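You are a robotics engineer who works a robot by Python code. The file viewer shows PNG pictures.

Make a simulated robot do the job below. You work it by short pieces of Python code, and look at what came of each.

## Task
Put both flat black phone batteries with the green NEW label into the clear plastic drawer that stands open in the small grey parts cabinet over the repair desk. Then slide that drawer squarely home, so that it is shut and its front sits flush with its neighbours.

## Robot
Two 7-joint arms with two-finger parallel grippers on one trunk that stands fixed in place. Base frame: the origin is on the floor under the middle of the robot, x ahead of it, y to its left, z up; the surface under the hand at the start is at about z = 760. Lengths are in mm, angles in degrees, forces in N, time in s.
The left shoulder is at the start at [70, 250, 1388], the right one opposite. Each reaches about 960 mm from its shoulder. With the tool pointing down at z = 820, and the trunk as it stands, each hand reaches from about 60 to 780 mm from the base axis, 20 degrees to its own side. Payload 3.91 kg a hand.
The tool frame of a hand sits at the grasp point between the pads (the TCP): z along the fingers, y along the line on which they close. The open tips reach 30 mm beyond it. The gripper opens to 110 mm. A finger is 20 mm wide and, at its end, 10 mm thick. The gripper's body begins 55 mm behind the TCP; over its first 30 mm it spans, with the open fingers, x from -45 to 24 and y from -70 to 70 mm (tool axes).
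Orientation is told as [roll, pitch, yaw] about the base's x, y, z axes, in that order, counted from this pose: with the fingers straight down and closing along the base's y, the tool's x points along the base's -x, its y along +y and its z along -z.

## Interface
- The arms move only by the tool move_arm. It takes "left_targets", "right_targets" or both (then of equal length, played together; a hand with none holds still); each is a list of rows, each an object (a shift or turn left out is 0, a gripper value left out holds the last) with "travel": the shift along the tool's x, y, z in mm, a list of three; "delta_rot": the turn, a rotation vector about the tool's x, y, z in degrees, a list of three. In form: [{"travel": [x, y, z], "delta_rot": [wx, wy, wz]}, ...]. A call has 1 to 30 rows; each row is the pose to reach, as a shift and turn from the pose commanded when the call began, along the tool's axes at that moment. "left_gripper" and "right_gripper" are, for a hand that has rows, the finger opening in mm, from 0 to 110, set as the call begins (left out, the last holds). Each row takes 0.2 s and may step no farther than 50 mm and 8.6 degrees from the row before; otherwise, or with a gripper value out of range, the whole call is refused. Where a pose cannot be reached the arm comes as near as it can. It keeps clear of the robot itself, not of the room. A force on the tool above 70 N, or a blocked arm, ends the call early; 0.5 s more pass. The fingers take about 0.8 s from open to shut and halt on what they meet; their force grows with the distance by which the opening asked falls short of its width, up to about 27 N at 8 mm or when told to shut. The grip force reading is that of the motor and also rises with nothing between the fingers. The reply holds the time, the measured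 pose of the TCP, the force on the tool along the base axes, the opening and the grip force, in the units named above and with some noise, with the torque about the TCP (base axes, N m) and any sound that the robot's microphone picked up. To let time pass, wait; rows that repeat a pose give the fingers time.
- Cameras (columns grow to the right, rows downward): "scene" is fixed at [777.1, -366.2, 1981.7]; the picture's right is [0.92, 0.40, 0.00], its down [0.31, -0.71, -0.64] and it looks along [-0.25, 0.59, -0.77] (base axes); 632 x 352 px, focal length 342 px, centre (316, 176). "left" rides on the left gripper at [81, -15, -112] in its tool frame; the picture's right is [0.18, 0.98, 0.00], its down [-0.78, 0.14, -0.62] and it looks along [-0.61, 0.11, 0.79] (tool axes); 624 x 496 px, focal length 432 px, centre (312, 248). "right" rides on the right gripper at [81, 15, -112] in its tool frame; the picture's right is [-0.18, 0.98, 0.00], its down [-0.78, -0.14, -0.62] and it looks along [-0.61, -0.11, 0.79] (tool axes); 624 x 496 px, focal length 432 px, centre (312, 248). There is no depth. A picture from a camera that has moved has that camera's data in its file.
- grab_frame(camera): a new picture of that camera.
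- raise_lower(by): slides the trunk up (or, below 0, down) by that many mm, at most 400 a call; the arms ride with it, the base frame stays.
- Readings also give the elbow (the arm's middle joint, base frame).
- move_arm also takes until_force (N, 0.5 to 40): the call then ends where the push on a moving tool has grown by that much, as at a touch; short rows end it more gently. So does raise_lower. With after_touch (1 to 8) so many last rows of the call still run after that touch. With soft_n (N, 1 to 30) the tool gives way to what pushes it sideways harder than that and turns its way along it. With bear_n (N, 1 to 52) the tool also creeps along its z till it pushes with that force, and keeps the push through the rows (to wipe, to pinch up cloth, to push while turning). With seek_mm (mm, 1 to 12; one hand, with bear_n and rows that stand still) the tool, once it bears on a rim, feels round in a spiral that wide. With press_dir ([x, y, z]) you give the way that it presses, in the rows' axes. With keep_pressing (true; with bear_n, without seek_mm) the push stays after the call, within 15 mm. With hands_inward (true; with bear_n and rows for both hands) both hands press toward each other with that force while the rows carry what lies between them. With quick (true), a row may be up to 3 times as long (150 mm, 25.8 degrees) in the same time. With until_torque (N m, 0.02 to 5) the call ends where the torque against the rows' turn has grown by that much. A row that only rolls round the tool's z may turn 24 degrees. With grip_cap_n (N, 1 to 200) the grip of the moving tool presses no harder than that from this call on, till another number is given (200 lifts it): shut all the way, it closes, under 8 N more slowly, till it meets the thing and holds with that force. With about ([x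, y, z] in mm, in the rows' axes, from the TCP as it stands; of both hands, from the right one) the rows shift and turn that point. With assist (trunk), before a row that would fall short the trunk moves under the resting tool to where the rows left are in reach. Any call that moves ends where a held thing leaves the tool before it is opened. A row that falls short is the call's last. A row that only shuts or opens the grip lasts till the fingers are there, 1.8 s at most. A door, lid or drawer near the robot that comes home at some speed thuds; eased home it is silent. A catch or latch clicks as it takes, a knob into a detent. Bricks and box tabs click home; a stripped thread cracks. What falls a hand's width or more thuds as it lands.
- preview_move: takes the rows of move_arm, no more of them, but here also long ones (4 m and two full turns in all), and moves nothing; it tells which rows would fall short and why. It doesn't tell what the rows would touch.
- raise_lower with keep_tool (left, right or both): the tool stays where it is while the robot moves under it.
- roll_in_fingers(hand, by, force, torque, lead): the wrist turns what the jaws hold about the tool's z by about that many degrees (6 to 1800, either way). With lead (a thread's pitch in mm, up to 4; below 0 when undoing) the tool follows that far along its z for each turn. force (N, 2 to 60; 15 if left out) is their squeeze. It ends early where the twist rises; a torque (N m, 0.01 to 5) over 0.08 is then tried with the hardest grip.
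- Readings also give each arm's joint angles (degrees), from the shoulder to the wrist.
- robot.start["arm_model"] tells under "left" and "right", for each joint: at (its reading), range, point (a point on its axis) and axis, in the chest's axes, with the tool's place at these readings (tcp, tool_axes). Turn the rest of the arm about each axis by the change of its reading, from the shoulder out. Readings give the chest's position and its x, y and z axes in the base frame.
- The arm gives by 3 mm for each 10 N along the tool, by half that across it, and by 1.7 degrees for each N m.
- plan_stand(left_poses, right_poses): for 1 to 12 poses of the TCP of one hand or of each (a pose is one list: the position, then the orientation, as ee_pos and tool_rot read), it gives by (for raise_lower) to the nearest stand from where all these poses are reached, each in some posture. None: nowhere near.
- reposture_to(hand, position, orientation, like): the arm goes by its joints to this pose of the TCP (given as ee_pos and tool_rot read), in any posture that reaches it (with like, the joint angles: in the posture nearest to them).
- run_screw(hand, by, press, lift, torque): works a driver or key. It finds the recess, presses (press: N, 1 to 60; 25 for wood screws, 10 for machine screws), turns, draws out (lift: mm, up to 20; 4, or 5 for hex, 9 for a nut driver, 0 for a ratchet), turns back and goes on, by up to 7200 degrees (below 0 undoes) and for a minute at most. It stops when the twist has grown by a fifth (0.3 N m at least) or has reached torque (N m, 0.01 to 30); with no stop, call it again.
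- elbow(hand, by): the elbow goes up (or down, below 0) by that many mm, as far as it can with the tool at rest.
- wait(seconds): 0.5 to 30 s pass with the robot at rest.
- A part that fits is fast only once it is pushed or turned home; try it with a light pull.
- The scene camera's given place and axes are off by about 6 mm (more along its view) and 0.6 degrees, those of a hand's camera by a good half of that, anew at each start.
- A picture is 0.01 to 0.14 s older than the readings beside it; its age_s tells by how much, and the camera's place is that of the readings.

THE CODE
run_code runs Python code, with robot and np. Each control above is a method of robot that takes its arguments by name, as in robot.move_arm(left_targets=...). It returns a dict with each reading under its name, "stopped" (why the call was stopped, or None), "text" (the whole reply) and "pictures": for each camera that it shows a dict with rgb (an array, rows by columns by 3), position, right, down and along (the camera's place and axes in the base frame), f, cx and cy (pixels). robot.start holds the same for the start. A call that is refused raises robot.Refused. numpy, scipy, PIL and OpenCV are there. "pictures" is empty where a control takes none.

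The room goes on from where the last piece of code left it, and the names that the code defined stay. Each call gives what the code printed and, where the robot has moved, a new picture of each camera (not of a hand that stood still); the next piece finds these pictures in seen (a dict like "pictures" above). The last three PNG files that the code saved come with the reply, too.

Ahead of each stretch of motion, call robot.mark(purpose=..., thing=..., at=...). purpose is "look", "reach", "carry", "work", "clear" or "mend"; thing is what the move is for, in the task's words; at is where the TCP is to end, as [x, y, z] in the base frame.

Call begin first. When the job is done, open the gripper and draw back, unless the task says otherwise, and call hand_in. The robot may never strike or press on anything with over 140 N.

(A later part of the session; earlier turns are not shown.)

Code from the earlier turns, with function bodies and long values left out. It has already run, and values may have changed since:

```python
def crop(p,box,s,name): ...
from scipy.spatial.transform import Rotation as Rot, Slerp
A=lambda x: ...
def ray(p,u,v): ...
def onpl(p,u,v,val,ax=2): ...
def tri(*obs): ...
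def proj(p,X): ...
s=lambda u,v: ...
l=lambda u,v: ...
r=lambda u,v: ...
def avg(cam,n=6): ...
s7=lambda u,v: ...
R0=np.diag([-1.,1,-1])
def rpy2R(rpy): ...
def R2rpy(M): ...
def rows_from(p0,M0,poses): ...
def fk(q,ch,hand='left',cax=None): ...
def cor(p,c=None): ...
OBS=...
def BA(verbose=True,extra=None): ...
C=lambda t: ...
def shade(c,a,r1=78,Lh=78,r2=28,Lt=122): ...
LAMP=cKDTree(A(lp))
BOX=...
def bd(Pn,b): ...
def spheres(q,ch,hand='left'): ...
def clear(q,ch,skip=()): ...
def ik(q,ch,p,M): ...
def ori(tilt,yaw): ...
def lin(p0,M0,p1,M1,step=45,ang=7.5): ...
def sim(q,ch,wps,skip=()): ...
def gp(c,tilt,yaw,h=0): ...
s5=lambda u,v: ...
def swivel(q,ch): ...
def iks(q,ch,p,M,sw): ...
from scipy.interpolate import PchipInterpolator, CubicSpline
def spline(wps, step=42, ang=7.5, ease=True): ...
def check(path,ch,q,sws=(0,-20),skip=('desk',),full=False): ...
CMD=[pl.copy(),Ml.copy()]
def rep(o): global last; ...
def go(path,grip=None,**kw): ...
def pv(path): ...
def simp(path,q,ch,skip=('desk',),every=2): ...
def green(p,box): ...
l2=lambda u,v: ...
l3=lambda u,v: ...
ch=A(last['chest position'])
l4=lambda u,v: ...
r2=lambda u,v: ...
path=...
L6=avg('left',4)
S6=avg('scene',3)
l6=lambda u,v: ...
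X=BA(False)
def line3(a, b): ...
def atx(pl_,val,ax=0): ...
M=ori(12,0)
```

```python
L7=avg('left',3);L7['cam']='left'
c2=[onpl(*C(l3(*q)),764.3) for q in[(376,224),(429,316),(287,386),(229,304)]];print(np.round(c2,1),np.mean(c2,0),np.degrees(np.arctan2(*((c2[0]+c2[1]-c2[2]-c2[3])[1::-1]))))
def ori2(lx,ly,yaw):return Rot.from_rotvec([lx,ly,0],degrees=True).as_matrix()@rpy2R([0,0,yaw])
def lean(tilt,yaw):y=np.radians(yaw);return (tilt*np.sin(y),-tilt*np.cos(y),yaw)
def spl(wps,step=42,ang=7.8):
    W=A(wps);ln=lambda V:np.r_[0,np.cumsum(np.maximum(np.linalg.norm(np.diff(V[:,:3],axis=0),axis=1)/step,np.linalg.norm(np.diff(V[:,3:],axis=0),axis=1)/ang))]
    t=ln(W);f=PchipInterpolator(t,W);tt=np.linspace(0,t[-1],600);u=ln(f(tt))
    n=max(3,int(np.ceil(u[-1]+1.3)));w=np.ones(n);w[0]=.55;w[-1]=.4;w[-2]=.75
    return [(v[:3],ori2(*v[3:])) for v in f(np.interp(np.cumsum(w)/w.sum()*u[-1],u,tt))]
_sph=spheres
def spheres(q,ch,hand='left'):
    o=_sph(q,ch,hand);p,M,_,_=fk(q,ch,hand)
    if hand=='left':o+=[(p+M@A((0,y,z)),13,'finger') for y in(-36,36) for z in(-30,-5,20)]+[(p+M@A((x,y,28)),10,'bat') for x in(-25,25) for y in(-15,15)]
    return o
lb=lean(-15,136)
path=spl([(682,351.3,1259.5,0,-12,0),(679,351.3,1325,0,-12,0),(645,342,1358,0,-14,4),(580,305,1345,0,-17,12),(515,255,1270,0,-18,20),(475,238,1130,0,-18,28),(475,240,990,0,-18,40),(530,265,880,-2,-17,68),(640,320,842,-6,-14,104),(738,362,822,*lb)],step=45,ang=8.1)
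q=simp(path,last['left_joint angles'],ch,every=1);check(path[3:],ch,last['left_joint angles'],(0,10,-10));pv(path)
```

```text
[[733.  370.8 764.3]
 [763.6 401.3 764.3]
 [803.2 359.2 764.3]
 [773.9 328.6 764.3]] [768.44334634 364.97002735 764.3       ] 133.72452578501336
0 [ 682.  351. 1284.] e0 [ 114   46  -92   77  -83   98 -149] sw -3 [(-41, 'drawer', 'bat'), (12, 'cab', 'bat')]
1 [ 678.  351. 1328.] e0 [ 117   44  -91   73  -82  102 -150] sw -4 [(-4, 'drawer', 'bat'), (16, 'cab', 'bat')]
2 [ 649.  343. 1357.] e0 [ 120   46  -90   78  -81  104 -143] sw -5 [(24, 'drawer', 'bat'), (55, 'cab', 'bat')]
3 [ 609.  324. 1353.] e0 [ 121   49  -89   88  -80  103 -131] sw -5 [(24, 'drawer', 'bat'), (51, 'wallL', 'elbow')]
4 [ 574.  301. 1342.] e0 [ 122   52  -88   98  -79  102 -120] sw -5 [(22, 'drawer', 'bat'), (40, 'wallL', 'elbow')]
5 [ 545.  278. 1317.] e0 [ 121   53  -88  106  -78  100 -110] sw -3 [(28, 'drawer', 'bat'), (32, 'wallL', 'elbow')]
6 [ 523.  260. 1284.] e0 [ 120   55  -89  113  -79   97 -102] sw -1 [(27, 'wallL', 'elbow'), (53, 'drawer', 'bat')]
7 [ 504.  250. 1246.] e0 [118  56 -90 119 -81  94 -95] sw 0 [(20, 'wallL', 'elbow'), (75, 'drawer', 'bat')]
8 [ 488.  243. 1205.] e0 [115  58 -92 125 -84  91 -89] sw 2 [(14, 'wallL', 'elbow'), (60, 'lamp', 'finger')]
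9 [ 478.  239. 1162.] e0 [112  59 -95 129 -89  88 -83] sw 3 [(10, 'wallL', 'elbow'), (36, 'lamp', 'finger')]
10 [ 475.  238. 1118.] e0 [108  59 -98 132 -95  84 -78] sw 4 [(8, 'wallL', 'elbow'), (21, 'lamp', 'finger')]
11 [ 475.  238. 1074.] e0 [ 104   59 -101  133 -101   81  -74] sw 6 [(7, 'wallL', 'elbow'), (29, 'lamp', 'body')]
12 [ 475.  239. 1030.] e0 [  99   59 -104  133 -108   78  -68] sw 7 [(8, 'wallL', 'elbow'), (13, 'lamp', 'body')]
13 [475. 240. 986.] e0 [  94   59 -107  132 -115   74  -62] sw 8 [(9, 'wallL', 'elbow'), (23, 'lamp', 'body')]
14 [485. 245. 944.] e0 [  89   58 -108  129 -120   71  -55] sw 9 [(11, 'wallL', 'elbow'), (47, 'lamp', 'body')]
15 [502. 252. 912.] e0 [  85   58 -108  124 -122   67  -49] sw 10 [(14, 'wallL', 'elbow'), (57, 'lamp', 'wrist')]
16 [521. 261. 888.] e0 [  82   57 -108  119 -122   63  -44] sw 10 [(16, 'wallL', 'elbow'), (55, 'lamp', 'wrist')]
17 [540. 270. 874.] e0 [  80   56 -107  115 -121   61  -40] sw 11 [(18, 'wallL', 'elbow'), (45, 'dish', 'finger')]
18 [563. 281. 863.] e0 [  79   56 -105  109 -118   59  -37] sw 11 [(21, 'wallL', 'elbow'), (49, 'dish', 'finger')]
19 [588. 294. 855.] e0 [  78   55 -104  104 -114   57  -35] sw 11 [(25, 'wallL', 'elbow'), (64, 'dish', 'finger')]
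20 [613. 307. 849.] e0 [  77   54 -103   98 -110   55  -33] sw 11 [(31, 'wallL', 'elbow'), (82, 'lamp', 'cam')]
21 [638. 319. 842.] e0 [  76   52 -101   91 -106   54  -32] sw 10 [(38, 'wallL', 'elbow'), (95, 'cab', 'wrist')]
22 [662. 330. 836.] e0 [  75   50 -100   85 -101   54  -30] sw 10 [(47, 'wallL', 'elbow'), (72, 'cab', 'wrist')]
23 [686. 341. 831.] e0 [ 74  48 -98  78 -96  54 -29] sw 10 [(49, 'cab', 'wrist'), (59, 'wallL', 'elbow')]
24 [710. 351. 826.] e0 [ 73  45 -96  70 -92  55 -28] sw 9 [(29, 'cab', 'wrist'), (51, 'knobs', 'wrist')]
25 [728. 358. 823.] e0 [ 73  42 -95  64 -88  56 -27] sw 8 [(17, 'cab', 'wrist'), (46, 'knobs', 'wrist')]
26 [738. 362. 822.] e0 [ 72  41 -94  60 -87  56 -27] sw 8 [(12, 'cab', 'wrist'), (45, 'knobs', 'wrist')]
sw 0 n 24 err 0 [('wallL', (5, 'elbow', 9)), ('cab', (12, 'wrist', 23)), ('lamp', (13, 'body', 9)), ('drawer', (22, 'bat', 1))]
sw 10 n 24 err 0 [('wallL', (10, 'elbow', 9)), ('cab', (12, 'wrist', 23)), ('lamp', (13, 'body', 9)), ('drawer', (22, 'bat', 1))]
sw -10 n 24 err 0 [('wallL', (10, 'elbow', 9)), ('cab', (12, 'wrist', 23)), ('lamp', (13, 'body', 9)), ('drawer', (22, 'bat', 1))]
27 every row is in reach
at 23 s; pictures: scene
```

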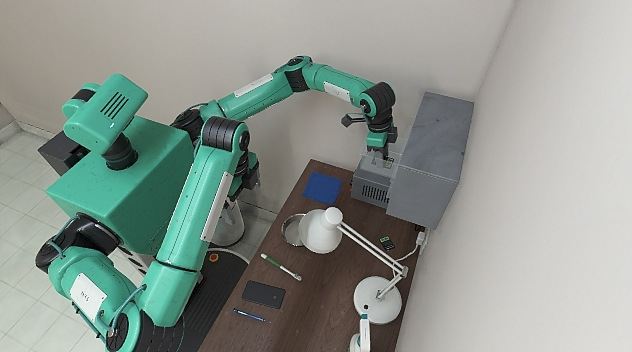

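```python
from scipy.optimize import minimize
_p,_M,_pts,_=fk(last['left_joint angles'],ch);SH=_pts[1];LU=np.linalg.norm(_pts[3]-_pts[1]);LF=np.linalg.norm(_pts[5]-_pts[3]);print(LU,LF)
TS=A([(0,0,-190,52),(0,0,-150,38),(0,0,-120,38),(0,-45,-78,36),(0,45,-78,36),(-28,0,-85,30),(81,-15,-112,30)]+[(0,y,z,13) for y in(-38,38) for z in(-30,20)]+[(x,y,28,10) for x in(-25,25) for y in(-15,15)])
def fastclear(path,sws=(-5,10)):
    Pp=A([p for p,M in path]);Ms=A([M for p,M in path]);n=len(path)
    T=Pp[:,None]+np.einsum('nij,kj->nki',Ms,TS[:,:3]);W=T[:,0]
    d=W-SH;D=np.linalg.norm(d,axis=1,keepdims=True);nn=d/D;a=(LU**2-LF**2+D**2)/(2*D);h=np.sqrt(np.maximum(LU**2-a**2,0))
    o_=np.cross([0,0,1.],nn);o_/=np.linalg.norm(o_,axis=1,keepdims=True);u=np.cross(nn,o_)
    pts=[T];rr=list(TS[:,3])
    for sw in np.radians(sws):
        E=SH+a*nn+h*(np.cos(sw)*o_+np.sin(sw)*u);t=np.linspace(0,1,9)[:-1]
        pts.append(E[:,None]+(W-E)[:,None]*t[None,:,None]);rr+=[65]+list(64-16*t[1:])
    Q=np.concatenate(pts,1).reshape(-1,3);rr=np.tile(rr,n)
    Dd={k:(bd(Q,b)-rr).reshape(n,-1).min(1) for k,b in BOX.items() if k!='desk'}
    Dd['lamp']=(LAMP.query(Q)[0]-rr).reshape(n,-1).min(1)
    Dd['rarm']=(bd(Q,([320,-70,1315],[475,80,1600]))-rr).reshape(n,-1).min(1)
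    Dd['fold']=D[:,0]-285
    return Dd
def opt(W,free,skipfn):
    W=A(W)
    def mk(x):V=W.copy();V[free,:3]+=x.reshape(-1,3);return V
    def f(x):
        V=mk(x);t=np.r_[0,np.cumsum(np.maximum(np.linalg.norm(np.diff(V[:,:3],axis=0),axis=1)/42,np.linalg.norm(np.diff(V[:,3:],axis=0),axis=1)/7.8))]
        vs=PchipInterpolator(t,V)(np.linspace(0,t[-1],40))
        Ms=(Rot.from_rotvec(np.c_[vs[:,3:5],0*vs[:,0]],degrees=True)*Rot.from_euler('z',vs[:,5:6],degrees=True)).as_matrix()@R0
        Dd=fastclear(list(zip(vs[:,:3],Ms)));m=A([skipfn(v) for v in vs])
        for k in('drawer','cab'):Dd[k]=np.where(m,200,Dd[k])
        return sum(np.exp(-np.clip(d,-60,500)/15).sum() for d in Dd.values())+3e-5*(x**2).sum()
    o=minimize(f,np.zeros(3*len(free)),method='L-BFGS-B',options=dict(eps=.3,maxiter=40));return mk(o.x).round(1)
def summ(path):print(len(path),{k:(int(d.min()),int(d.argmin())) for k,d in fastclear(path).items() if d.min()<90})
lb=lean(-18,134.5)
W=[(682,351.3,1259.5,0,-12,0),(679,351.3,1325,0,-12,0),(645,340,1358,0,-14,4),(578,295,1345,0,-16,12),(505,235,1270,0,-17,20),(440,195,1130,0,-16,30),(435,190,990,0,-15,44),(520,225,870,-2,-15,72),(635,305,828,-7,-15,104),(735,358,812,*lb)]
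W2=opt(W,[3,4,5,6,7,8],lambda v:v[0]>660 and v[2]>1200);print(W2)
path=spl(W2,step=45,ang=8.1);summ(path[2:]);q=simp(path,last['left_joint angles'],ch,every=2);pv(path)
```

```text
400.53096695215845 370.4782311418623
[[ 682.   351.3 1259.5    0.   -12.     0. ]
 [ 679.   351.3 1325.     0.   -12.     0. ]
 [ 645.   340.  1358.     0.   -14.     4. ]
 [ 566.5  287.6 1424.4    0.   -16.    12. ]
 [ 496.1  218.  1281.9    0.   -17.    20. ]
 [ 431.3  187.8 1132.9    0.   -16.    30. ]
 [ 422.6  135.2  965.1    0.   -15.    44. ]
 [ 519.6  238.7  879.1   -2.   -15.    72. ]
 [ 650.2  300.   811.3   -7.   -15.   104. ]
 [ 735.   358.   812.   -12.8  -12.6  134.5]]
28 {'cab': (26, 27), 'knobs': (57, 27), 'drawer': (23, 0), 'psu': (81, 27), 'wallL': (38, 18), 'wallB': (89, 27), 'dish': (36, 19), 'lbase': (77, 22), 'lamp': (35, 13), 'rarm': (48, 9), 'fold': (32, 12)}
0 [ 682.  351. 1284.] e0 [ 114   46  -92   77  -83   98 -149] sw -3 [(-41, 'drawer', 'bat'), (12, 'cab', 'bat')]
2 [ 646.  341. 1357.] e0 [ 120   46  -90   79  -81  104 -142] sw -5 [(23, 'drawer', 'bat'), (56, 'cab', 'bat')]
4 [ 588.  305. 1414.] e0 [ 126   46  -87   85  -77  109 -129] sw -6 [(69, 'wallL', 'elbow'), (88, 'drawer', 'bat')]
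6 [ 535.  256. 1388.] e0 [ 127   47  -86   98  -73  106 -111] sw -3 [(60, 'wallL', 'elbow'), (83, 'drawer', 'bat')]
8 [ 507.  226. 1309.] e0 [123  50 -88 112 -75  99 -98] sw 1 [(47, 'wallL', 'elbow'), (75, 'rarm', 'cam')]
10 [ 469.  206. 1231.] e0 [119  52 -91 125 -79  93 -84] sw 4 [(38, 'wallL', 'elbow'), (50, 'rarm', 'body')]
12 [ 434.  192. 1151.] e0 [113  52 -95 135 -87  87 -69] sw 7 [(36, 'wallL', 'elbow'), (42, 'lamp', 'finger')]
14 [ 426.  165. 1066.] e0 [ 105   47 -102  138 -100   82  -55] sw 9 [(44, 'lamp', 'body'), (60, 'wallL', 'elbow')]
16 [423. 137. 982.] e0 [  95   41 -108  136 -113   79  -40] sw 10 [(47, 'lamp', 'body'), (94, 'wallL', 'elbow')]
18 [455. 175. 919.] e0 [  88   47 -111  129 -122   72  -34] sw 10 [(51, 'lamp', 'wrist'), (64, 'wallL', 'elbow')]
20 [513. 233. 884.] e0 [  84   53 -111  119 -121   64  -34] sw 12 [(34, 'wallL', 'elbow'), (39, 'lamp', 'wrist')]
22 [578. 268. 840.] e0 [  80   52 -108  105 -116   55  -31] sw 13 [(39, 'wallL', 'elbow'), (49, 'dish', 'finger')]
24 [643. 296. 812.] e0 [  76   48 -105   89 -107   49  -30] sw 13 [(56, 'wallL', 'elbow'), (77, 'lbase', 'bat')]
26 [693. 326. 811.] e0 [  74   46 -101   76  -96   49  -30] sw 12 [(61, 'cab', 'wrist'), (69, 'wallL', 'elbow')]
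28 [728. 352. 812.] e0 [ 73  43 -97  64 -86  51 -30] sw 10 [(32, 'cab', 'wrist'), (61, 'knobs', 'wrist')]
29 [735. 358. 812.] e0 [ 72  42 -96  61 -84  52 -30] sw 10 [(28, 'cab', 'wrist'), (59, 'knobs', 'wrist')]
30 every row is in reach
at 23 s; pictures: scene
```

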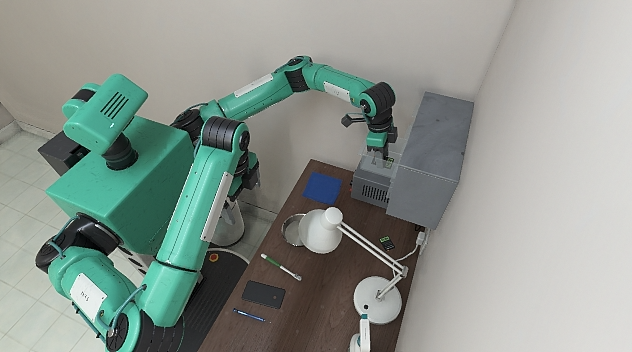

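```python
robot.mark(purpose='clear',thing='phone battery in the drawer',at=[670,349,1345])
M=ori(12,0)
o=go([(CMD[0],M)],53)
o=go([([682,351.3,1275],M),([681,351.3,1303],M),([677,351,1330],M),([668,348,1345],M)])
L8=avg('left',3);L8['cam']='left'
```

```text
t 23.3 stop None pos [680.4, 352.1, 1260.0] rot [-0.1, -12.0, 0.3] F [0.4, -0.4, 0.5] w 53.0 0.1
   q [112.7, 47.6, -92.0, 80.2, -84.0, 96.7, -147.1] elb [334.8, 529.4, 1333.5] sw -2 chest [   4.1    2.3 1226.3] [(-34, 'drawer', 'bat'), (19, 'cab', 'bat')]
t 24.5 stop None pos [665.4, 349.2, 1345.2] rot [-0.1, -12.0, 0.2] F [0.0, 0.9, -0.1] w 53.0 0.1
   q [118.7, 44.3, -89.1, 74.3, -81.8, 105.0, -148.7] elb [332.4, 516.5, 1370.2] sw -6 chest [   3.7    2.1 1226.3] [(19, 'drawer', 'bat'), (44, 'cab', 'bat')]
at 25 s; pictures: scene, left
```

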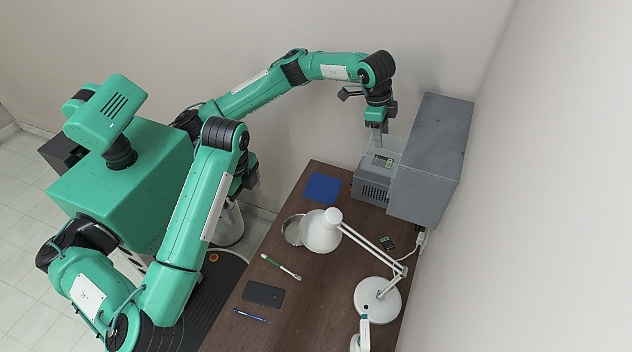

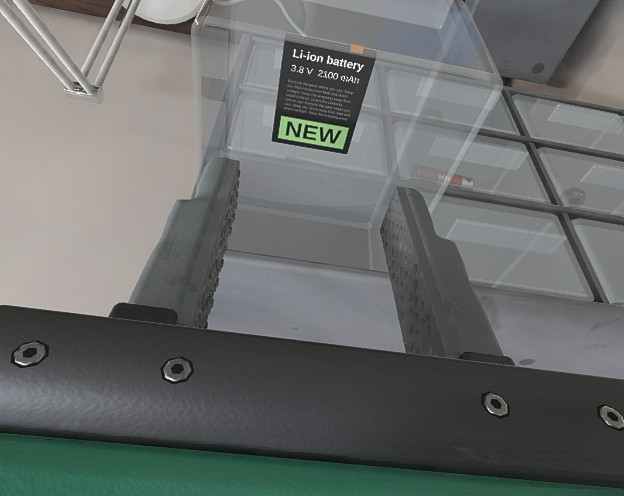

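```python
W=[(668,348,1345,0,-12,0),(630,330,1362,0,-14,5),(570,283,1355,0,-16,13),(497,222,1275,0,-17,22),(432,184,1130,0,-16,33),(425,165,975,0,-15,48),(520,230,872,-2,-15,75),(635,298,822,-7,-15,106),(722,358,812,*lb)]
path=spl(W,step=44,ang=8.1);summ(path);check(path,ch,last['left_joint angles'],(0,20))
if pv(path):
    robot.mark(purpose='reach',thing='phone battery with the green NEW label, under the cabinet',at=[764,369,792])
    o=go(path,64)
    L9=avg('left',3);L9['cam']='left'
```

```text
26 {'cab': (33, 25), 'knobs': (61, 25), 'drawer': (23, 0), 'psu': (80, 25), 'wallL': (43, 17), 'dish': (32, 17), 'lbase': (84, 21), 'lamp': (31, 12), 'rarm': (42, 7), 'fold': (31, 11)}
sw 0 n 26 err 0 [('drawer', (23, 'bat', 0)), ('lamp', (31, 'body', 12)), ('wallL', (32, 'elbow', 17)), ('dish', (33, 'finger', 17))]
sw 20 n 26 err 0 [('drawer', (23, 'bat', 0)), ('lamp', (31, 'body', 12)), ('dish', (33, 'finger', 17)), ('cab', (35, 'wrist', 25))]
26 every row is in reach
t 30.7 stop None pos [720.6, 360.1, 812.8] rot [0.0, 18.1, 134.7] F [0.1, 0.6, -0.1] w 64.2 0.1
   q [71.9, 45.0, -95.0, 66.7, -86.7, 52.0, -26.3] elb [350.9, 519.1, 1132.9] sw 9 chest [   4.3    2.4 1226.7] [(34, 'cab', 'wrist'), (58, 'knobs', 'wrist')]
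at 31 s; pictures: scene, left
```

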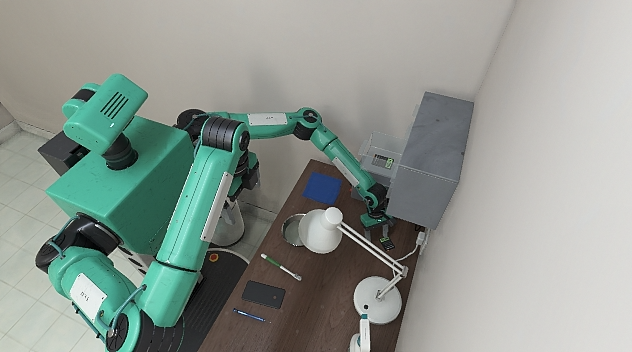

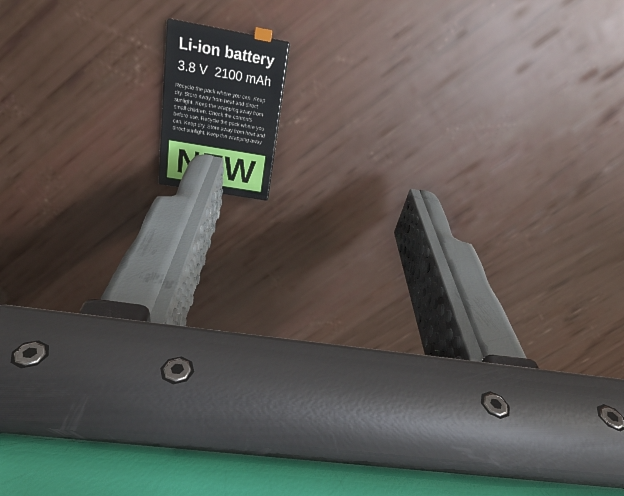

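```python
c2=A([onpl(cor(L9),*q,764.2) for q in[(166.5,18.5),(291,41),(268,200.5),(160,183)]]);print(c2.round(1),c2.mean(0),np.degrees(np.arctan2(*((c2[2]+c2[3]-c2[0]-c2[1])[1::-1]))),np.linalg.norm(c2-np.roll(c2,1,0),axis=1))
for z in(1229,1231,1233):
    c1=A([onpl(cor(L8),*q,z) for q in[(283.5,40.5),(376,57),(347.5,154),(271,141)]]);print(z,c1.mean(0),np.linalg.norm(c1-np.roll(c1,1,0),axis=1))
print('b1 in drawer',tri(C(green(L8,(265,105,360,160))),C(green(dict(seen['scene'],cam='scene'),(378,150,400,175)))))
yaw=np.degrees(np.arctan2(*((c2[2]+c2[3]-c2[0]-c2[1])[1::-1])));M=ori(-18,yaw);u_=A([np.cos(np.radians(yaw)),np.sin(np.radians(yaw)),0])
G=c2.mean(0)+u_*(30*np.sin(np.radians(18))-5);G[2]=760.2+30*np.cos(np.radians(18))+10*np.sin(np.radians(18));print(G)
path=spl([(722,358,812,*lb),(752,365,808,*lean(-18,yaw)),(G[0]+1,G[1]-1,797,*lean(-18,yaw))],step=22)
simp(path,last['left_joint angles'],ch,every=1);pv(path)
```

```text
[[805.9 359.4 764.2]
 [775.5 328.8 764.2]
 [734.6 370.7 764.2]
 [764.9 400.  764.2]] [770.24255247 364.71799323 764.2       ] 134.83926057106274 [57.62522055 43.13899696 58.54110609 42.13080676]
1229 [ 685.65383767  350.70045406 1229.        ] [56.00293365 43.36961556 56.74791818 43.47886022]
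1231 [ 684.45331066  350.53118427 1231.        ] [55.43928466 42.93311629 56.17677121 43.04126145]
1233 [ 683.25278366  350.36191449 1233.        ] [54.87563568 42.49661702 55.60562423 42.60366267]
b1 in drawer (array([ 703.2,  351. , 1231.1]), [0.8, 0.8])
[767.23132946 367.74615938 791.82186543]
0 [732. 361. 812.] e0 [ 71  42 -94  62 -85  52 -29] sw 8 [(30, 'cab', 'wrist'), (61, 'knobs', 'wrist')]
1 [750. 365. 808.] e0 [ 71  40 -93  56 -83  53 -33] sw 8 [(25, 'cab', 'wrist'), (59, 'knobs', 'fore')]
2 [763. 366. 802.] e0 [ 70  37 -93  51 -82  54 -36] sw 7 [(28, 'cab', 'wrist'), (60, 'knobs', 'fore')]
3 [768. 367. 797.] e0 [ 70  36 -92  48 -81  54 -38] sw 7 [(32, 'cab', 'fore'), (58, 'wallB', 'cam')]
4 every row is in reach
at 31 s; pictures: scene
```

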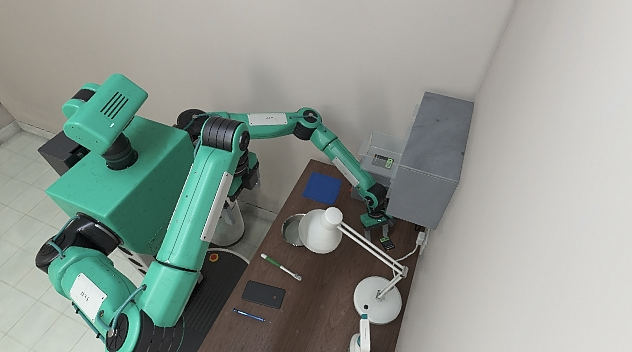

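```python
print('plug',tri(C(l3(210,810)),C(s7(560,1095))))
robot.mark(purpose='reach',thing='phone battery with the green NEW label, under the cabinet',at=[767,367,792])
o=go(path)
L10=avg('left',1);L10['cam']='left'
o=go([([768.2,366.7,z],M) for z in(794,792.5,791.5,790.5,789.5,788.5)],until_force=2.0)
```

```text
plug (array([869.6, 344.3, 922.2]), [2.4, 2.4])
t 31.9 stop None pos [768.2, 367.9, 798.2] rot [0.2, 18.0, 134.7] F [0.1, 0.5, 0.0] w 64.2 0.0
   q [70.3, 36.8, -92.0, 50.0, -81.9, 54.1, -36.9] elb [383.8, 472.4, 1112.9] sw 6 chest [   4.5    2.2 1226.7] [(25, 'cab', 'wrist'), (57, 'knobs', 'fore')]
time: 33.5
left_ee_pos: [767.9, 368.1, 791.6]
left_tool_rot: [0.1, 18.0, 134.6]
left_contact_force: [-0.5, -0.9, 0.3]
left_moment: [-0.01, 0.0, -0.01]
left_grip_width: 64.2
left_gripper_force: 0.2
left_joint angles: [69.8, 36.6, -92.0, 49.5, -81.9, 53.7, -37.2]
left_elbow: [381.6, 475.7, 1109.2]
right_ee_pos: [425.7, 7.3, 1345.5]
right_tool_rot: [-0.1, 0.1, 0.1]
right_contact_force: [0.2, -0.7, -0.1]
right_moment: [0.02, -0.01, 0.02]
right_grip_width: 110.0
right_gripper_force: 0.1
right_joint angles: [111.2, 13.8, -65.1, 98.8, -62.8, 114.3, -84.4]
right_elbow: [435.0, -328.0, 1374.3]
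left joints allow a turn about the tool's z of: [130.0, -210.0]
trunk travel left (down, up): [-662.0, 278.0]
chest position: [4.5, 2.2, 1226.7]
chest axes: [[1.0, 0.0, -0.0044], [0.0, 1.0, -0.0012], [0.0044, 0.0012, 1.0]]
stopped in row 6 (left hand): the force on the tool changed by as much as was asked; the commanded pose now lies on the row's line, as far along as the tool got
t 33.5 stop stopped in row 6 (left hand): the force on the tool changed by as much as was asked; the commanded pose now lies on the row's line, as far along as the tool got pos [767.9, 368.1, 791.6] rot [0.1, 18.0, 134.6] F [-0.5, -0.9, 0.3] w 64.2 0.2
   q [69.8, 36.6, -92.0, 49.5, -81.9, 53.7, -37.2] elb [381.6, 475.7, 1109.2] sw 7 chest [   4.5    2.2 1226.7] [(31, 'cab', 'wrist'), (63, 'knobs', 'fore')]
at 34 s; pictures: scene, left
```

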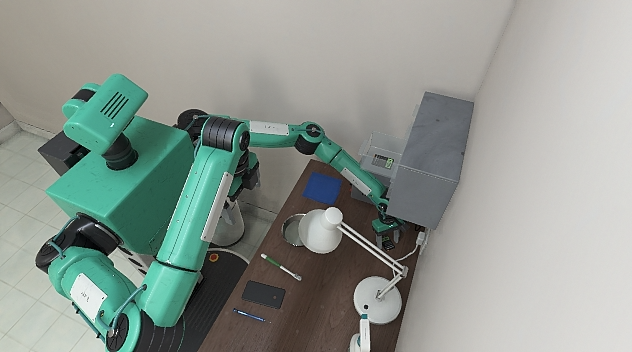

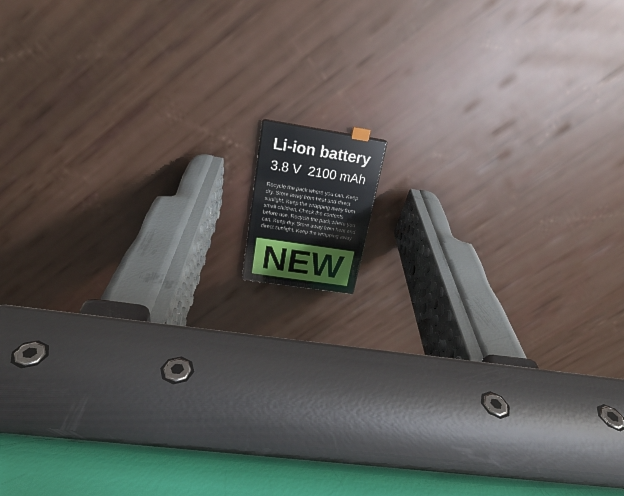

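```python
CMD[:]=[A([768.2,366.7,791.5]),M]
o=go([(CMD[0],M)],0,grip_cap_n=15)
lg=lean(-18,yaw)
W=[(768.2,366.7,791.5,*lg),(758,363,803,*lg),(640,298,825,-10,-16,146),(520,228,875,-6,-18,158),(420,160,975,-2,-18,170),(425,182,1130,0,-19,178),(490,220,1275,0,-19,180),(570,285,1358,0,-18,180),(645,340,1364,0,-18,180),(680,350,1335,0,-18,180)]
path=spl(W,step=42);summ(path[:-2]);simp(path,last['left_joint angles'],ch);pv(path)
```

```text
t 35.0 stop None pos [768.9, 368.2, 791.8] rot [0.2, 18.1, 134.7] F [0.0, 0.4, 0.3] w 43.0 15.3
   q [69.7, 36.4, -91.8, 49.0, -81.7, 53.8, -37.5] elb [383.0, 470.1, 1112.2] sw 6 chest [   4.5    2.2 1226.7] [(31, 'cab', 'wrist'), (62, 'wallB', 'cam')]
25 {'cab': (25, 0), 'knobs': (57, 0), 'drawer': (29, 24), 'psu': (78, 0), 'wallL': (34, 7), 'wallB': (72, 0), 'dish': (40, 6), 'lbase': (79, 2), 'lamp': (14, 10), 'rarm': (43, 17), 'fold': (16, 13)}
0 [752. 361. 805.] e0 [ 70  39 -93  55 -84  53 -33] sw 7 [(27, 'cab', 'wrist'), (61, 'knobs', 'fore')]
2 [681. 322. 818.] e0 [ 73  48 -99  80 -97  49  -5] sw 10 [(58, 'wallL', 'elbow'), (68, 'cab', 'wrist')]
4 [610. 281. 834.] e0 [  74   53 -101   98 -112   51   22] sw 10 [(35, 'wallL', 'elbow'), (80, 'lamp', 'wrist')]
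6 [543. 242. 862.] e0 [  74   55 -101  114 -123   59   44] sw 7 [(25, 'wallL', 'elbow'), (40, 'dish', 'bat')]
8 [481. 202. 900.] e0 [  75   54  -99  126 -127   70   62] sw 3 [(30, 'wallL', 'elbow'), (36, 'lamp', 'cam')]
10 [428. 165. 950.] e0 [  77   49  -96  136 -125   82   78] sw -0 [(16, 'lamp', 'cam'), (50, 'wallL', 'elbow')]
12 [ 421.  165. 1030.] e0 [  85   49  -89  140 -112   90   85] sw -2 [(36, 'lamp', 'cam'), (53, 'wallL', 'elbow')]
14 [ 424.  179. 1111.] e0 [ 94  50 -81 139 -98  95  85] sw -3 [(42, 'lamp', 'bat'), (45, 'wallL', 'elbow')]
16 [ 441.  194. 1190.] e0 [101  52 -75 133 -87 100  80] sw -5 [(40, 'wallL', 'elbow'), (50, 'rarm', 'body')]
18 [ 480.  214. 1260.] e0 [106  51 -72 122 -83 104  72] sw -8 [(43, 'wallL', 'elbow'), (47, 'rarm', 'body')]
20 [ 523.  246. 1323.] e0 [110  50 -71 109 -82 109  61] sw -12 [(49, 'wallL', 'elbow'), (57, 'drawer', 'bat')]
22 [ 579.  292. 1359.] e0 [111  48 -72  95 -85 111  48] sw -15 [(40, 'drawer', 'bat'), (55, 'wallL', 'elbow')]
24 [ 645.  340. 1364.] e0 [111  46 -73  81 -91 109  35] sw -17 [(29, 'drawer', 'bat'), (62, 'cab', 'bat')]
26 [ 680.  350. 1335.] e0 [108  45 -75  77 -93 105  31] sw -15 [(0, 'drawer', 'bat'), (17, 'cab', 'bat')]
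27 every row is in reach
at 35 s; pictures: scene, left
```

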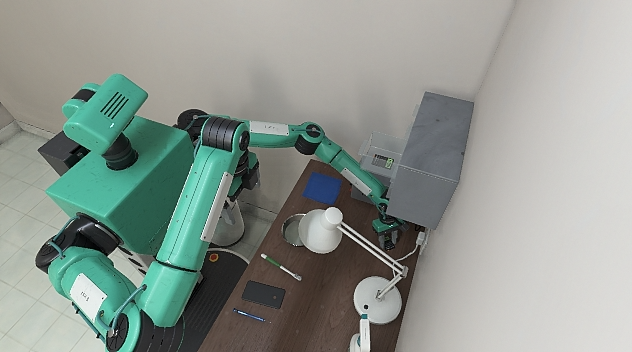

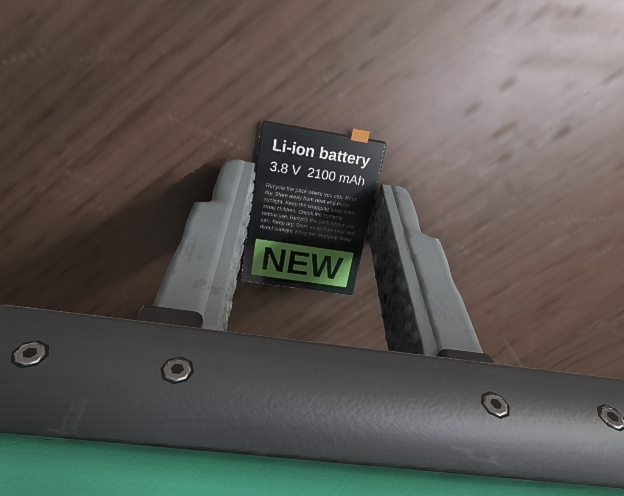

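```python
L11=avg('left',1);L11['cam']='left'
W=[(768.2,366.7,791.5,*lg),(759,363,803,*lg),(640,298,825,-9,-16,152),(525,228,862,-5,-17,168),(435,188,912,-1,-15,178),(402,182,990,0,-14,180),(422,186,1130,0,-17,180),(490,220,1275,0,-19,180),(570,285,1358,0,-18,180),(645,340,1364,0,-18,180),(680,350,1335,0,-18,180)]
path=spl(W,step=40);summ(path[:-2]);simp(path,last['left_joint angles'],ch,every=1);pv(path)
```

```text
27 {'cab': (25, 0), 'knobs': (57, 0), 'drawer': (29, 26), 'psu': (78, 0), 'wallL': (40, 7), 'wallB': (70, 0), 'dish': (31, 7), 'lbase': (78, 3), 'lamp': (33, 11), 'rarm': (43, 18), 'fold': (9, 13)}
0 [754. 361. 805.] e0 [ 70  39 -93  54 -83  53 -33] sw 7 [(27, 'cab', 'wrist'), (60, 'knobs', 'fore')]
1 [720. 344. 814.] e0 [ 72  44 -96  67 -89  51 -19] sw 9 [(37, 'cab', 'wrist'), (63, 'knobs', 'wrist')]
2 [687. 325. 818.] e0 [ 73  47 -99  78 -96  49  -3] sw 10 [(61, 'wallL', 'elbow'), (63, 'cab', 'wrist')]
3 [653. 306. 822.] e0 [  74   50 -100   88 -104   49   13] sw 10 [(48, 'wallL', 'elbow'), (78, 'lbase', 'bat')]
4 [620. 286. 830.] e0 [  74   52 -101   96 -111   51   26] sw 10 [(39, 'wallL', 'elbow'), (82, 'lamp', 'wrist')]
5 [589. 266. 839.] e0 [  74   53 -101  103 -117   54   39] sw 9 [(34, 'wallL', 'elbow'), (63, 'lamp', 'wrist')]
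6 [557. 246. 850.] e0 [  73   53 -101  110 -122   58   50] sw 7 [(32, 'wallL', 'elbow'), (44, 'dish', 'bat')]
7 [525. 228. 862.] e0 [  73   54 -100  116 -125   63   60] sw 6 [(31, 'dish', 'bat'), (31, 'wallL', 'elbow')]
8 [493. 212. 875.] e0 [  73   53 -100  122 -127   68   69] sw 4 [(32, 'wallL', 'elbow'), (41, 'dish', 'bat')]
9 [460. 197. 892.] e0 [  73   52  -99  128 -128   74   78] sw 2 [(37, 'wallL', 'elbow'), (52, 'lamp', 'cam')]
10 [432. 187. 916.] e0 [  74   52  -98  133 -126   80   84] sw 1 [(40, 'wallL', 'elbow'), (44, 'lamp', 'cam')]
11 [412. 184. 949.] e0 [  77   52  -96  138 -121   84   88] sw -0 [(35, 'lamp', 'cam'), (40, 'wallL', 'elbow')]
12 [402. 182. 986.] e0 [  81   52  -93  140 -115   88   90] sw -1 [(37, 'lamp', 'cam'), (40, 'wallL', 'elbow')]
13 [ 404.  182. 1025.] e0 [  85   52  -89  141 -109   90   89] sw -1 [(40, 'wallL', 'elbow'), (49, 'lamp', 'cam')]
14 [ 409.  183. 1063.] e0 [  89   52  -86  141 -103   92   89] sw -2 [(39, 'wallL', 'elbow'), (70, 'lamp', 'cam')]
15 [ 416.  185. 1101.] e0 [ 93  52 -82 140 -97  94  87] sw -2 [(39, 'wallL', 'elbow'), (54, 'lamp', 'bat')]
16 [ 424.  187. 1139.] e0 [ 97  52 -79 137 -92  96  85] sw -3 [(40, 'wallL', 'elbow'), (42, 'lamp', 'bat')]
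17 [ 436.  191. 1176.] e0 [101  51 -77 134 -88  98  82] sw -4 [(40, 'wallL', 'elbow'), (48, 'lamp', 'bat')]
18 [ 452.  199. 1210.] e0 [103  51 -75 130 -85 100  78] sw -5 [(40, 'wallL', 'elbow'), (42, 'rarm', 'body')]
19 [ 470.  208. 1243.] e0 [106  51 -74 125 -83 102  74] sw -7 [(41, 'rarm', 'body'), (41, 'wallL', 'elbow')]
20 [ 490.  220. 1275.] e0 [108  51 -73 119 -82 104  70] sw -8 [(44, 'wallL', 'elbow'), (56, 'rarm', 'body')]
21 [ 510.  234. 1304.] e0 [109  50 -72 113 -82 107  65] sw -10 [(46, 'wallL', 'elbow'), (73, 'drawer', 'bat')]
22 [ 531.  252. 1332.] e0 [111  50 -72 107 -82 109  59] sw -12 [(49, 'wallL', 'elbow'), (50, 'drawer', 'bat')]
23 [ 555.  273. 1353.] e0 [112  49 -72 100 -83 110  53] sw -14 [(40, 'drawer', 'bat'), (53, 'wallL', 'elbow')]
24 [ 585.  297. 1360.] e0 [112  48 -73  94 -85 110  47] sw -15 [(41, 'drawer', 'bat'), (55, 'wallL', 'elbow')]
25 [ 615.  322. 1363.] e0 [112  48 -73  88 -88 110  41] sw -16 [(30, 'drawer', 'bat'), (58, 'wallL', 'elbow')]
26 [ 648.  341. 1364.] e0 [111  46 -74  80 -91 108  35] sw -16 [(29, 'drawer', 'bat'), (60, 'cab', 'bat')]
27 [ 670.  348. 1347.] e0 [110  45 -75  78 -92 106  32] sw -15 [(12, 'drawer', 'bat'), (32, 'cab', 'bat')]
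28 [ 680.  350. 1335.] e0 [109  45 -76  77 -93 105  31] sw -15 [(0, 'drawer', 'bat'), (17, 'cab', 'bat')]
29 every row is in reach
at 35 s; pictures: scene
```

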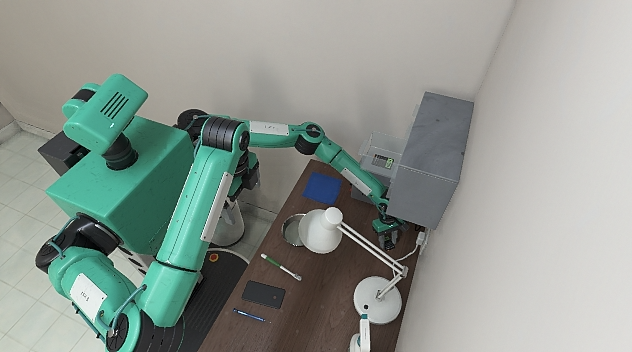

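```python
robot.mark(purpose='carry',thing='second phone battery, into the open clear drawer',at=[682,351,1264])
o=go(path)
L12=avg('left',3);L12['cam']='left'
crop(L12,(130,0,520,370),3,'a.png')
```

```text
t 41.9 stop None pos [677.6, 349.6, 1335.2] rot [0.0, 18.1, 180.0] F [0.3, -0.1, 0.3] w 43.0 15.7
   q [115.5, 46.3, -85.4, 78.0, -87.1, 100.5, 32.1] elb [332.7, 525.0, 1354.8] sw -8 chest [   4.1    2.3 1226.5] [(7, 'drawer', 'bat'), (29, 'cab', 'bat')]
at 42 s; pictures: scene, left, a.png
```

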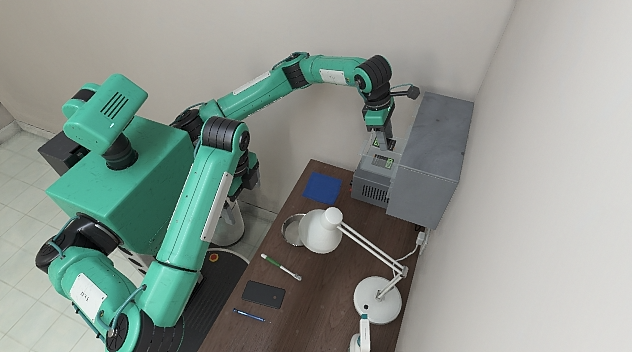

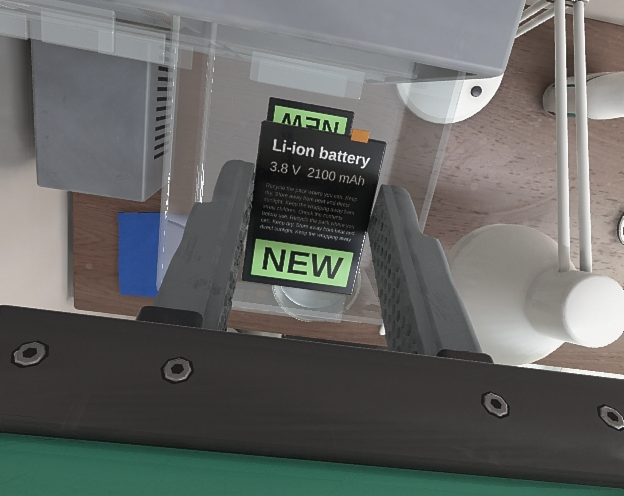

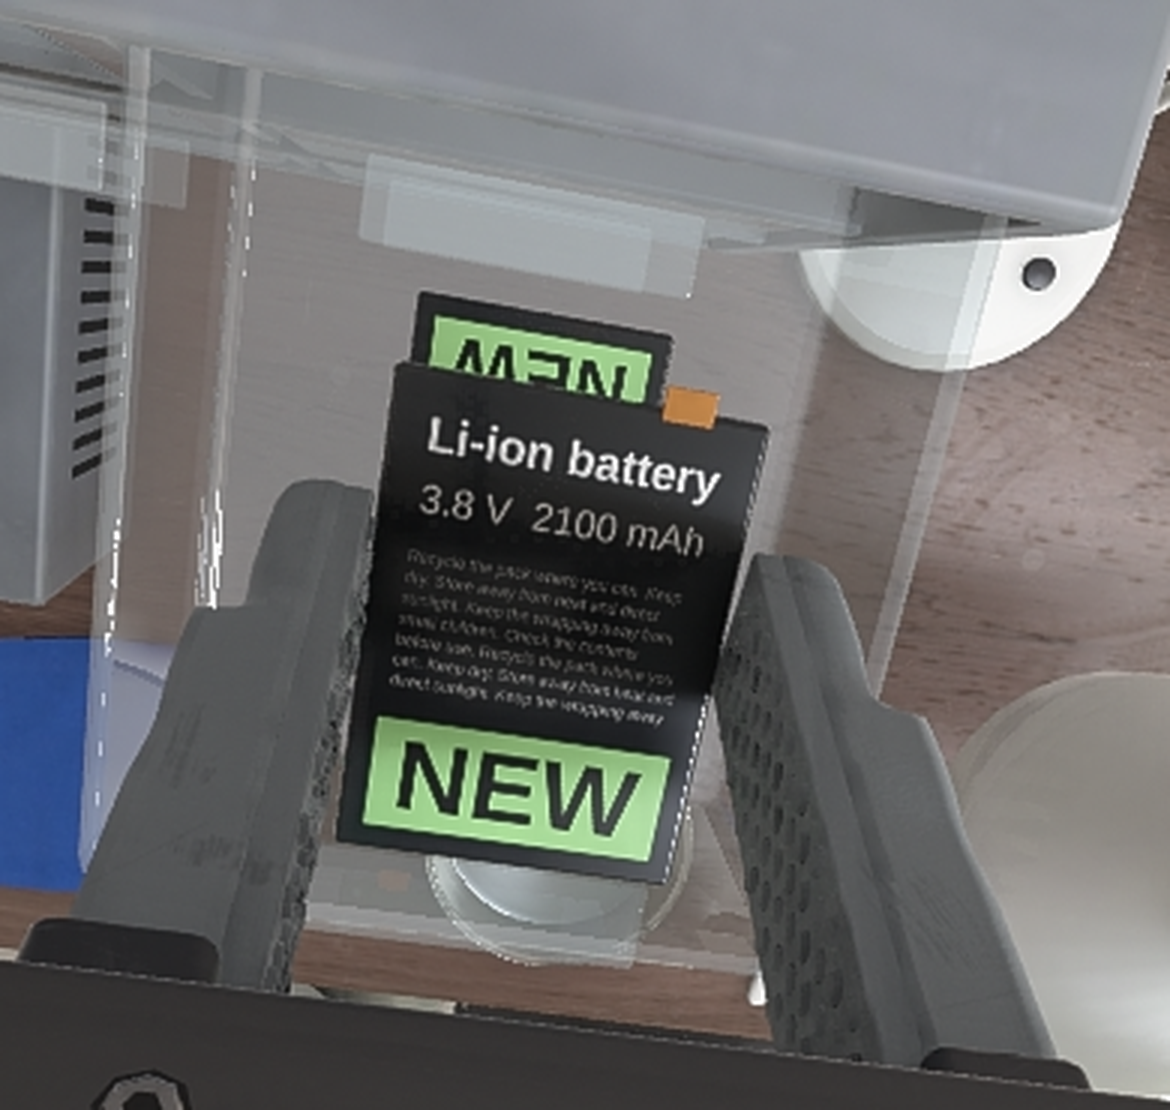

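```python
l12=lambda u,v:(L12,130+u/3,v/3)
print('b1 far corners',tri(C(l12(419,292)),C((L8,347.5,154))),tri(C(l12(672,335)),C((L8,271,141))))
print('neighbour tab',onpl(*C(l12(103,192)),1260.5).round(1),onpl(*C(l12(105,102)),1260.5).round(1),'own tab',onpl(*C(l12(632,967)),1260.5).round(1),'tab below',[onpl(*C(l12(*q)),1183.5).round(1) for q in[(360,238),(692,297)]])
M=ori(-18,180)
robot.mark(purpose='carry',thing='second phone battery, into the open clear drawer',at=[687,351,1264])
o=go([([682,350.5,1321],M),([685,350.7,1299],M),([686.5,350.7,1281],M),([687,350.7,1269],M)])
o=go([([687,350.7,z],M) for z in(1266,1264,1263)],until_force=2.0)
```

```text
b1 far corners (array([ 717.7,  373.6, 1223.8]), [0.1, 0.1]) (array([ 718. ,  329.3, 1223.2]), [0.4, 0.4])
neighbour tab [ 724.1  416.7 1260.5] [ 735.4  417.1 1260.5] own tab [ 615.2  321.4 1260.5] tab below [array([ 724.9,  387.7, 1183.5]), array([ 725. ,  321. , 1183.5])]
t 43.3 stop None pos [686.0, 351.0, 1270.2] rot [0.0, 18.1, 180.0] F [0.3, 0.2, -0.5] w 43.0 15.9
   q [111.0, 49.0, -88.0, 82.9, -88.7, 94.2, 33.9] elb [327.9, 539.5, 1328.2] sw -5 chest [   5.5    1.8 1227. ] [(-31, 'drawer', 'bat'), (10, 'cab', 'bat')]
t 44.4 stop None pos [685.5, 351.5, 1264.0] rot [0.0, 18.1, 180.0] F [0.1, -0.2, -0.7] w 43.0 15.8
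   q [110.5, 49.4, -88.1, 83.5, -89.0, 93.6, 34.1] elb [329.2, 539.1, 1325.1] sw -5 chest [   5.4    1.9 1227. ] [(-31, 'drawer', 'bat'), (10, 'cab', 'bat')]
at 44 s; pictures: scene, left
```

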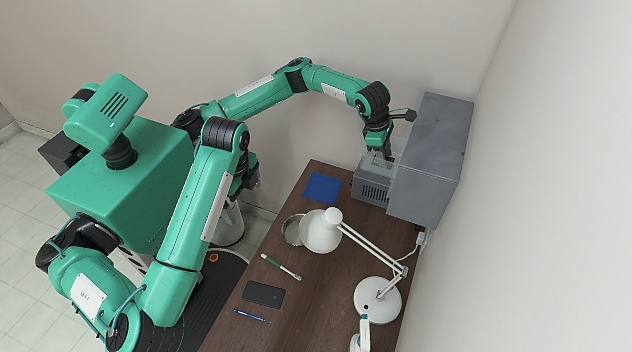

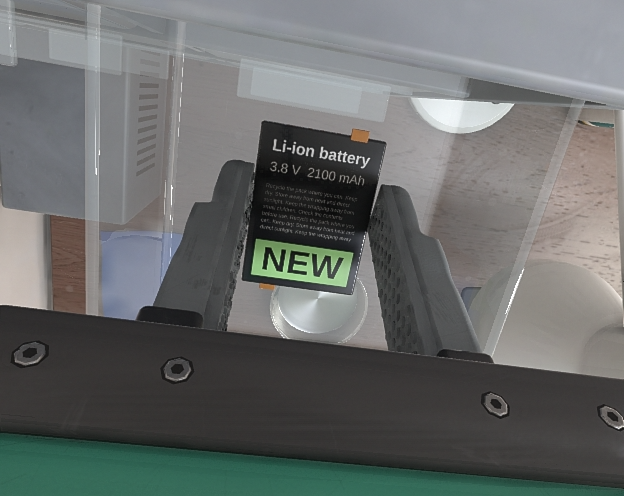

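```python
L13=avg('left',3);L13['cam']='left'
robot.mark(purpose='clear',thing='second phone battery in the drawer',at=[660,351,1340])
o=go([(CMD[0],M)],53)
o=go([([685.5,350.7,1278],M),([681,350.7,1304],M),([673,351,1329],M),([660,351,1340],M)])
L14=avg('left',3);L14['cam']='left'
path=spl([(660,351,1340,0,-18,180),(615,351.5,1340,0,-14,180),(588,352,1318,0,-10,180),(587,352,1280,0,-8,180)],step=32)
simp(path,last['left_joint angles'],ch,every=1);check(path,ch,last['left_joint angles'],(0,),skip=('desk','drawer'));pv(path+[([712,352,1280],ori(-8,180))])
```

```text
t 44.9 stop None pos [685.1, 351.8, 1263.7] rot [0.1, 18.1, 180.1] F [0.2, -0.2, 0.2] w 53.2 0.0
   q [110.5, 49.4, -88.1, 83.5, -88.9, 93.6, 34.1] elb [329.8, 540.1, 1324.4] sw -5 chest [   5.3    1.9 1227. ] [(-32, 'drawer', 'bat'), (11, 'cab', 'bat')]
t 46.2 stop None pos [657.6, 351.5, 1339.5] rot [0.1, 18.1, 180.1] F [-0.6, 0.1, 0.7] w 53.2 0.1
   q [116.4, 48.2, -85.1, 81.5, -86.2, 101.5, 33.8] elb [320.9, 536.8, 1353.3] sw -9 chest [   4.9    3.2 1228.7] [(13, 'drawer', 'bat'), (47, 'cab', 'bat')]
0 [ 646.  351. 1340.] e0 [116  49 -85  83 -85 102  34] sw -8 [(5, 'drawer', 'bat'), (50, 'cab', 'bat')]
1 [ 620.  351. 1340.] e0 [117  51 -85  86 -83 105  36] sw -9 [(8, 'drawer', 'bat'), (44, 'wallL', 'elbow')]
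2 [ 597.  352. 1332.] e0 [117  53 -85  89 -81 107  39] sw -9 [(9, 'drawer', 'bat'), (35, 'wallL', 'elbow')]
3 [ 588.  352. 1309.] e0 [115  54 -85  92 -79 107  40] sw -8 [(-14, 'drawer', 'bat'), (29, 'wallL', 'elbow')]
4 [ 587.  352. 1290.] e0 [114  55 -86  93 -80 106  40] sw -8 [(-14, 'drawer', 'bat'), (26, 'wallL', 'elbow')]
5 [ 587.  352. 1280.] e0 [113  55 -86  94 -80 105  40] sw -7 [(-14, 'drawer', 'bat'), (24, 'wallL', 'elbow')]
sw 0 n 6 err 0 [('wallL', (25, 'elbow', 5)), ('cab', (49, 'bat', 0)), ('knobs', (100, 'bat', 5))]
7 every row is in reach
at 46 s; pictures: scene, left
```

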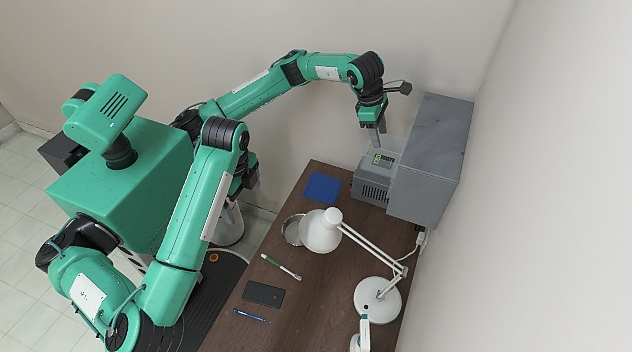

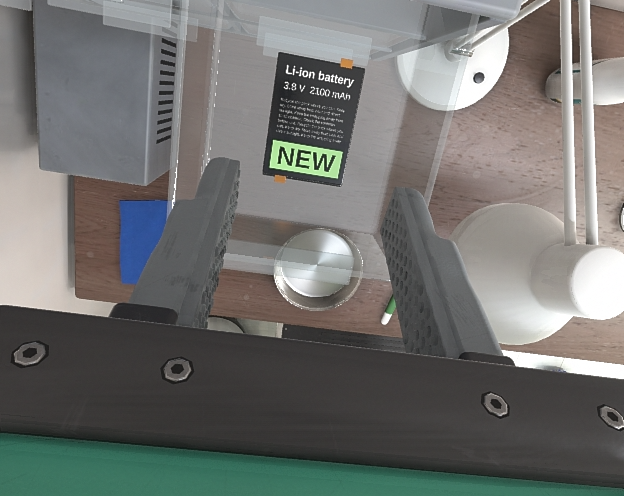

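```python
robot.mark(purpose='reach',thing='handle of the open clear drawer',at=[587,352,1280])
o=go(path,30)
L15=avg('left',3);L15['cam']='left'
crop(L15,(130,0,520,300),3.3,'a.png')
```

```text
t 47.8 stop None pos [584.5, 352.2, 1280.7] rot [0.2, 8.2, -180.0] F [0.1, 1.1, -0.1] w 30.0 0.1
   q [117.6, 55.8, -91.2, 94.9, -77.6, 103.6, 40.6] elb [285.7, 569.5, 1342.0] sw -5 chest [   5.     3.1 1228.6] [(-7, 'drawer', 'bat'), (20, 'wallL', 'elbow')]
at 48 s; pictures: scene, left, a.png
```

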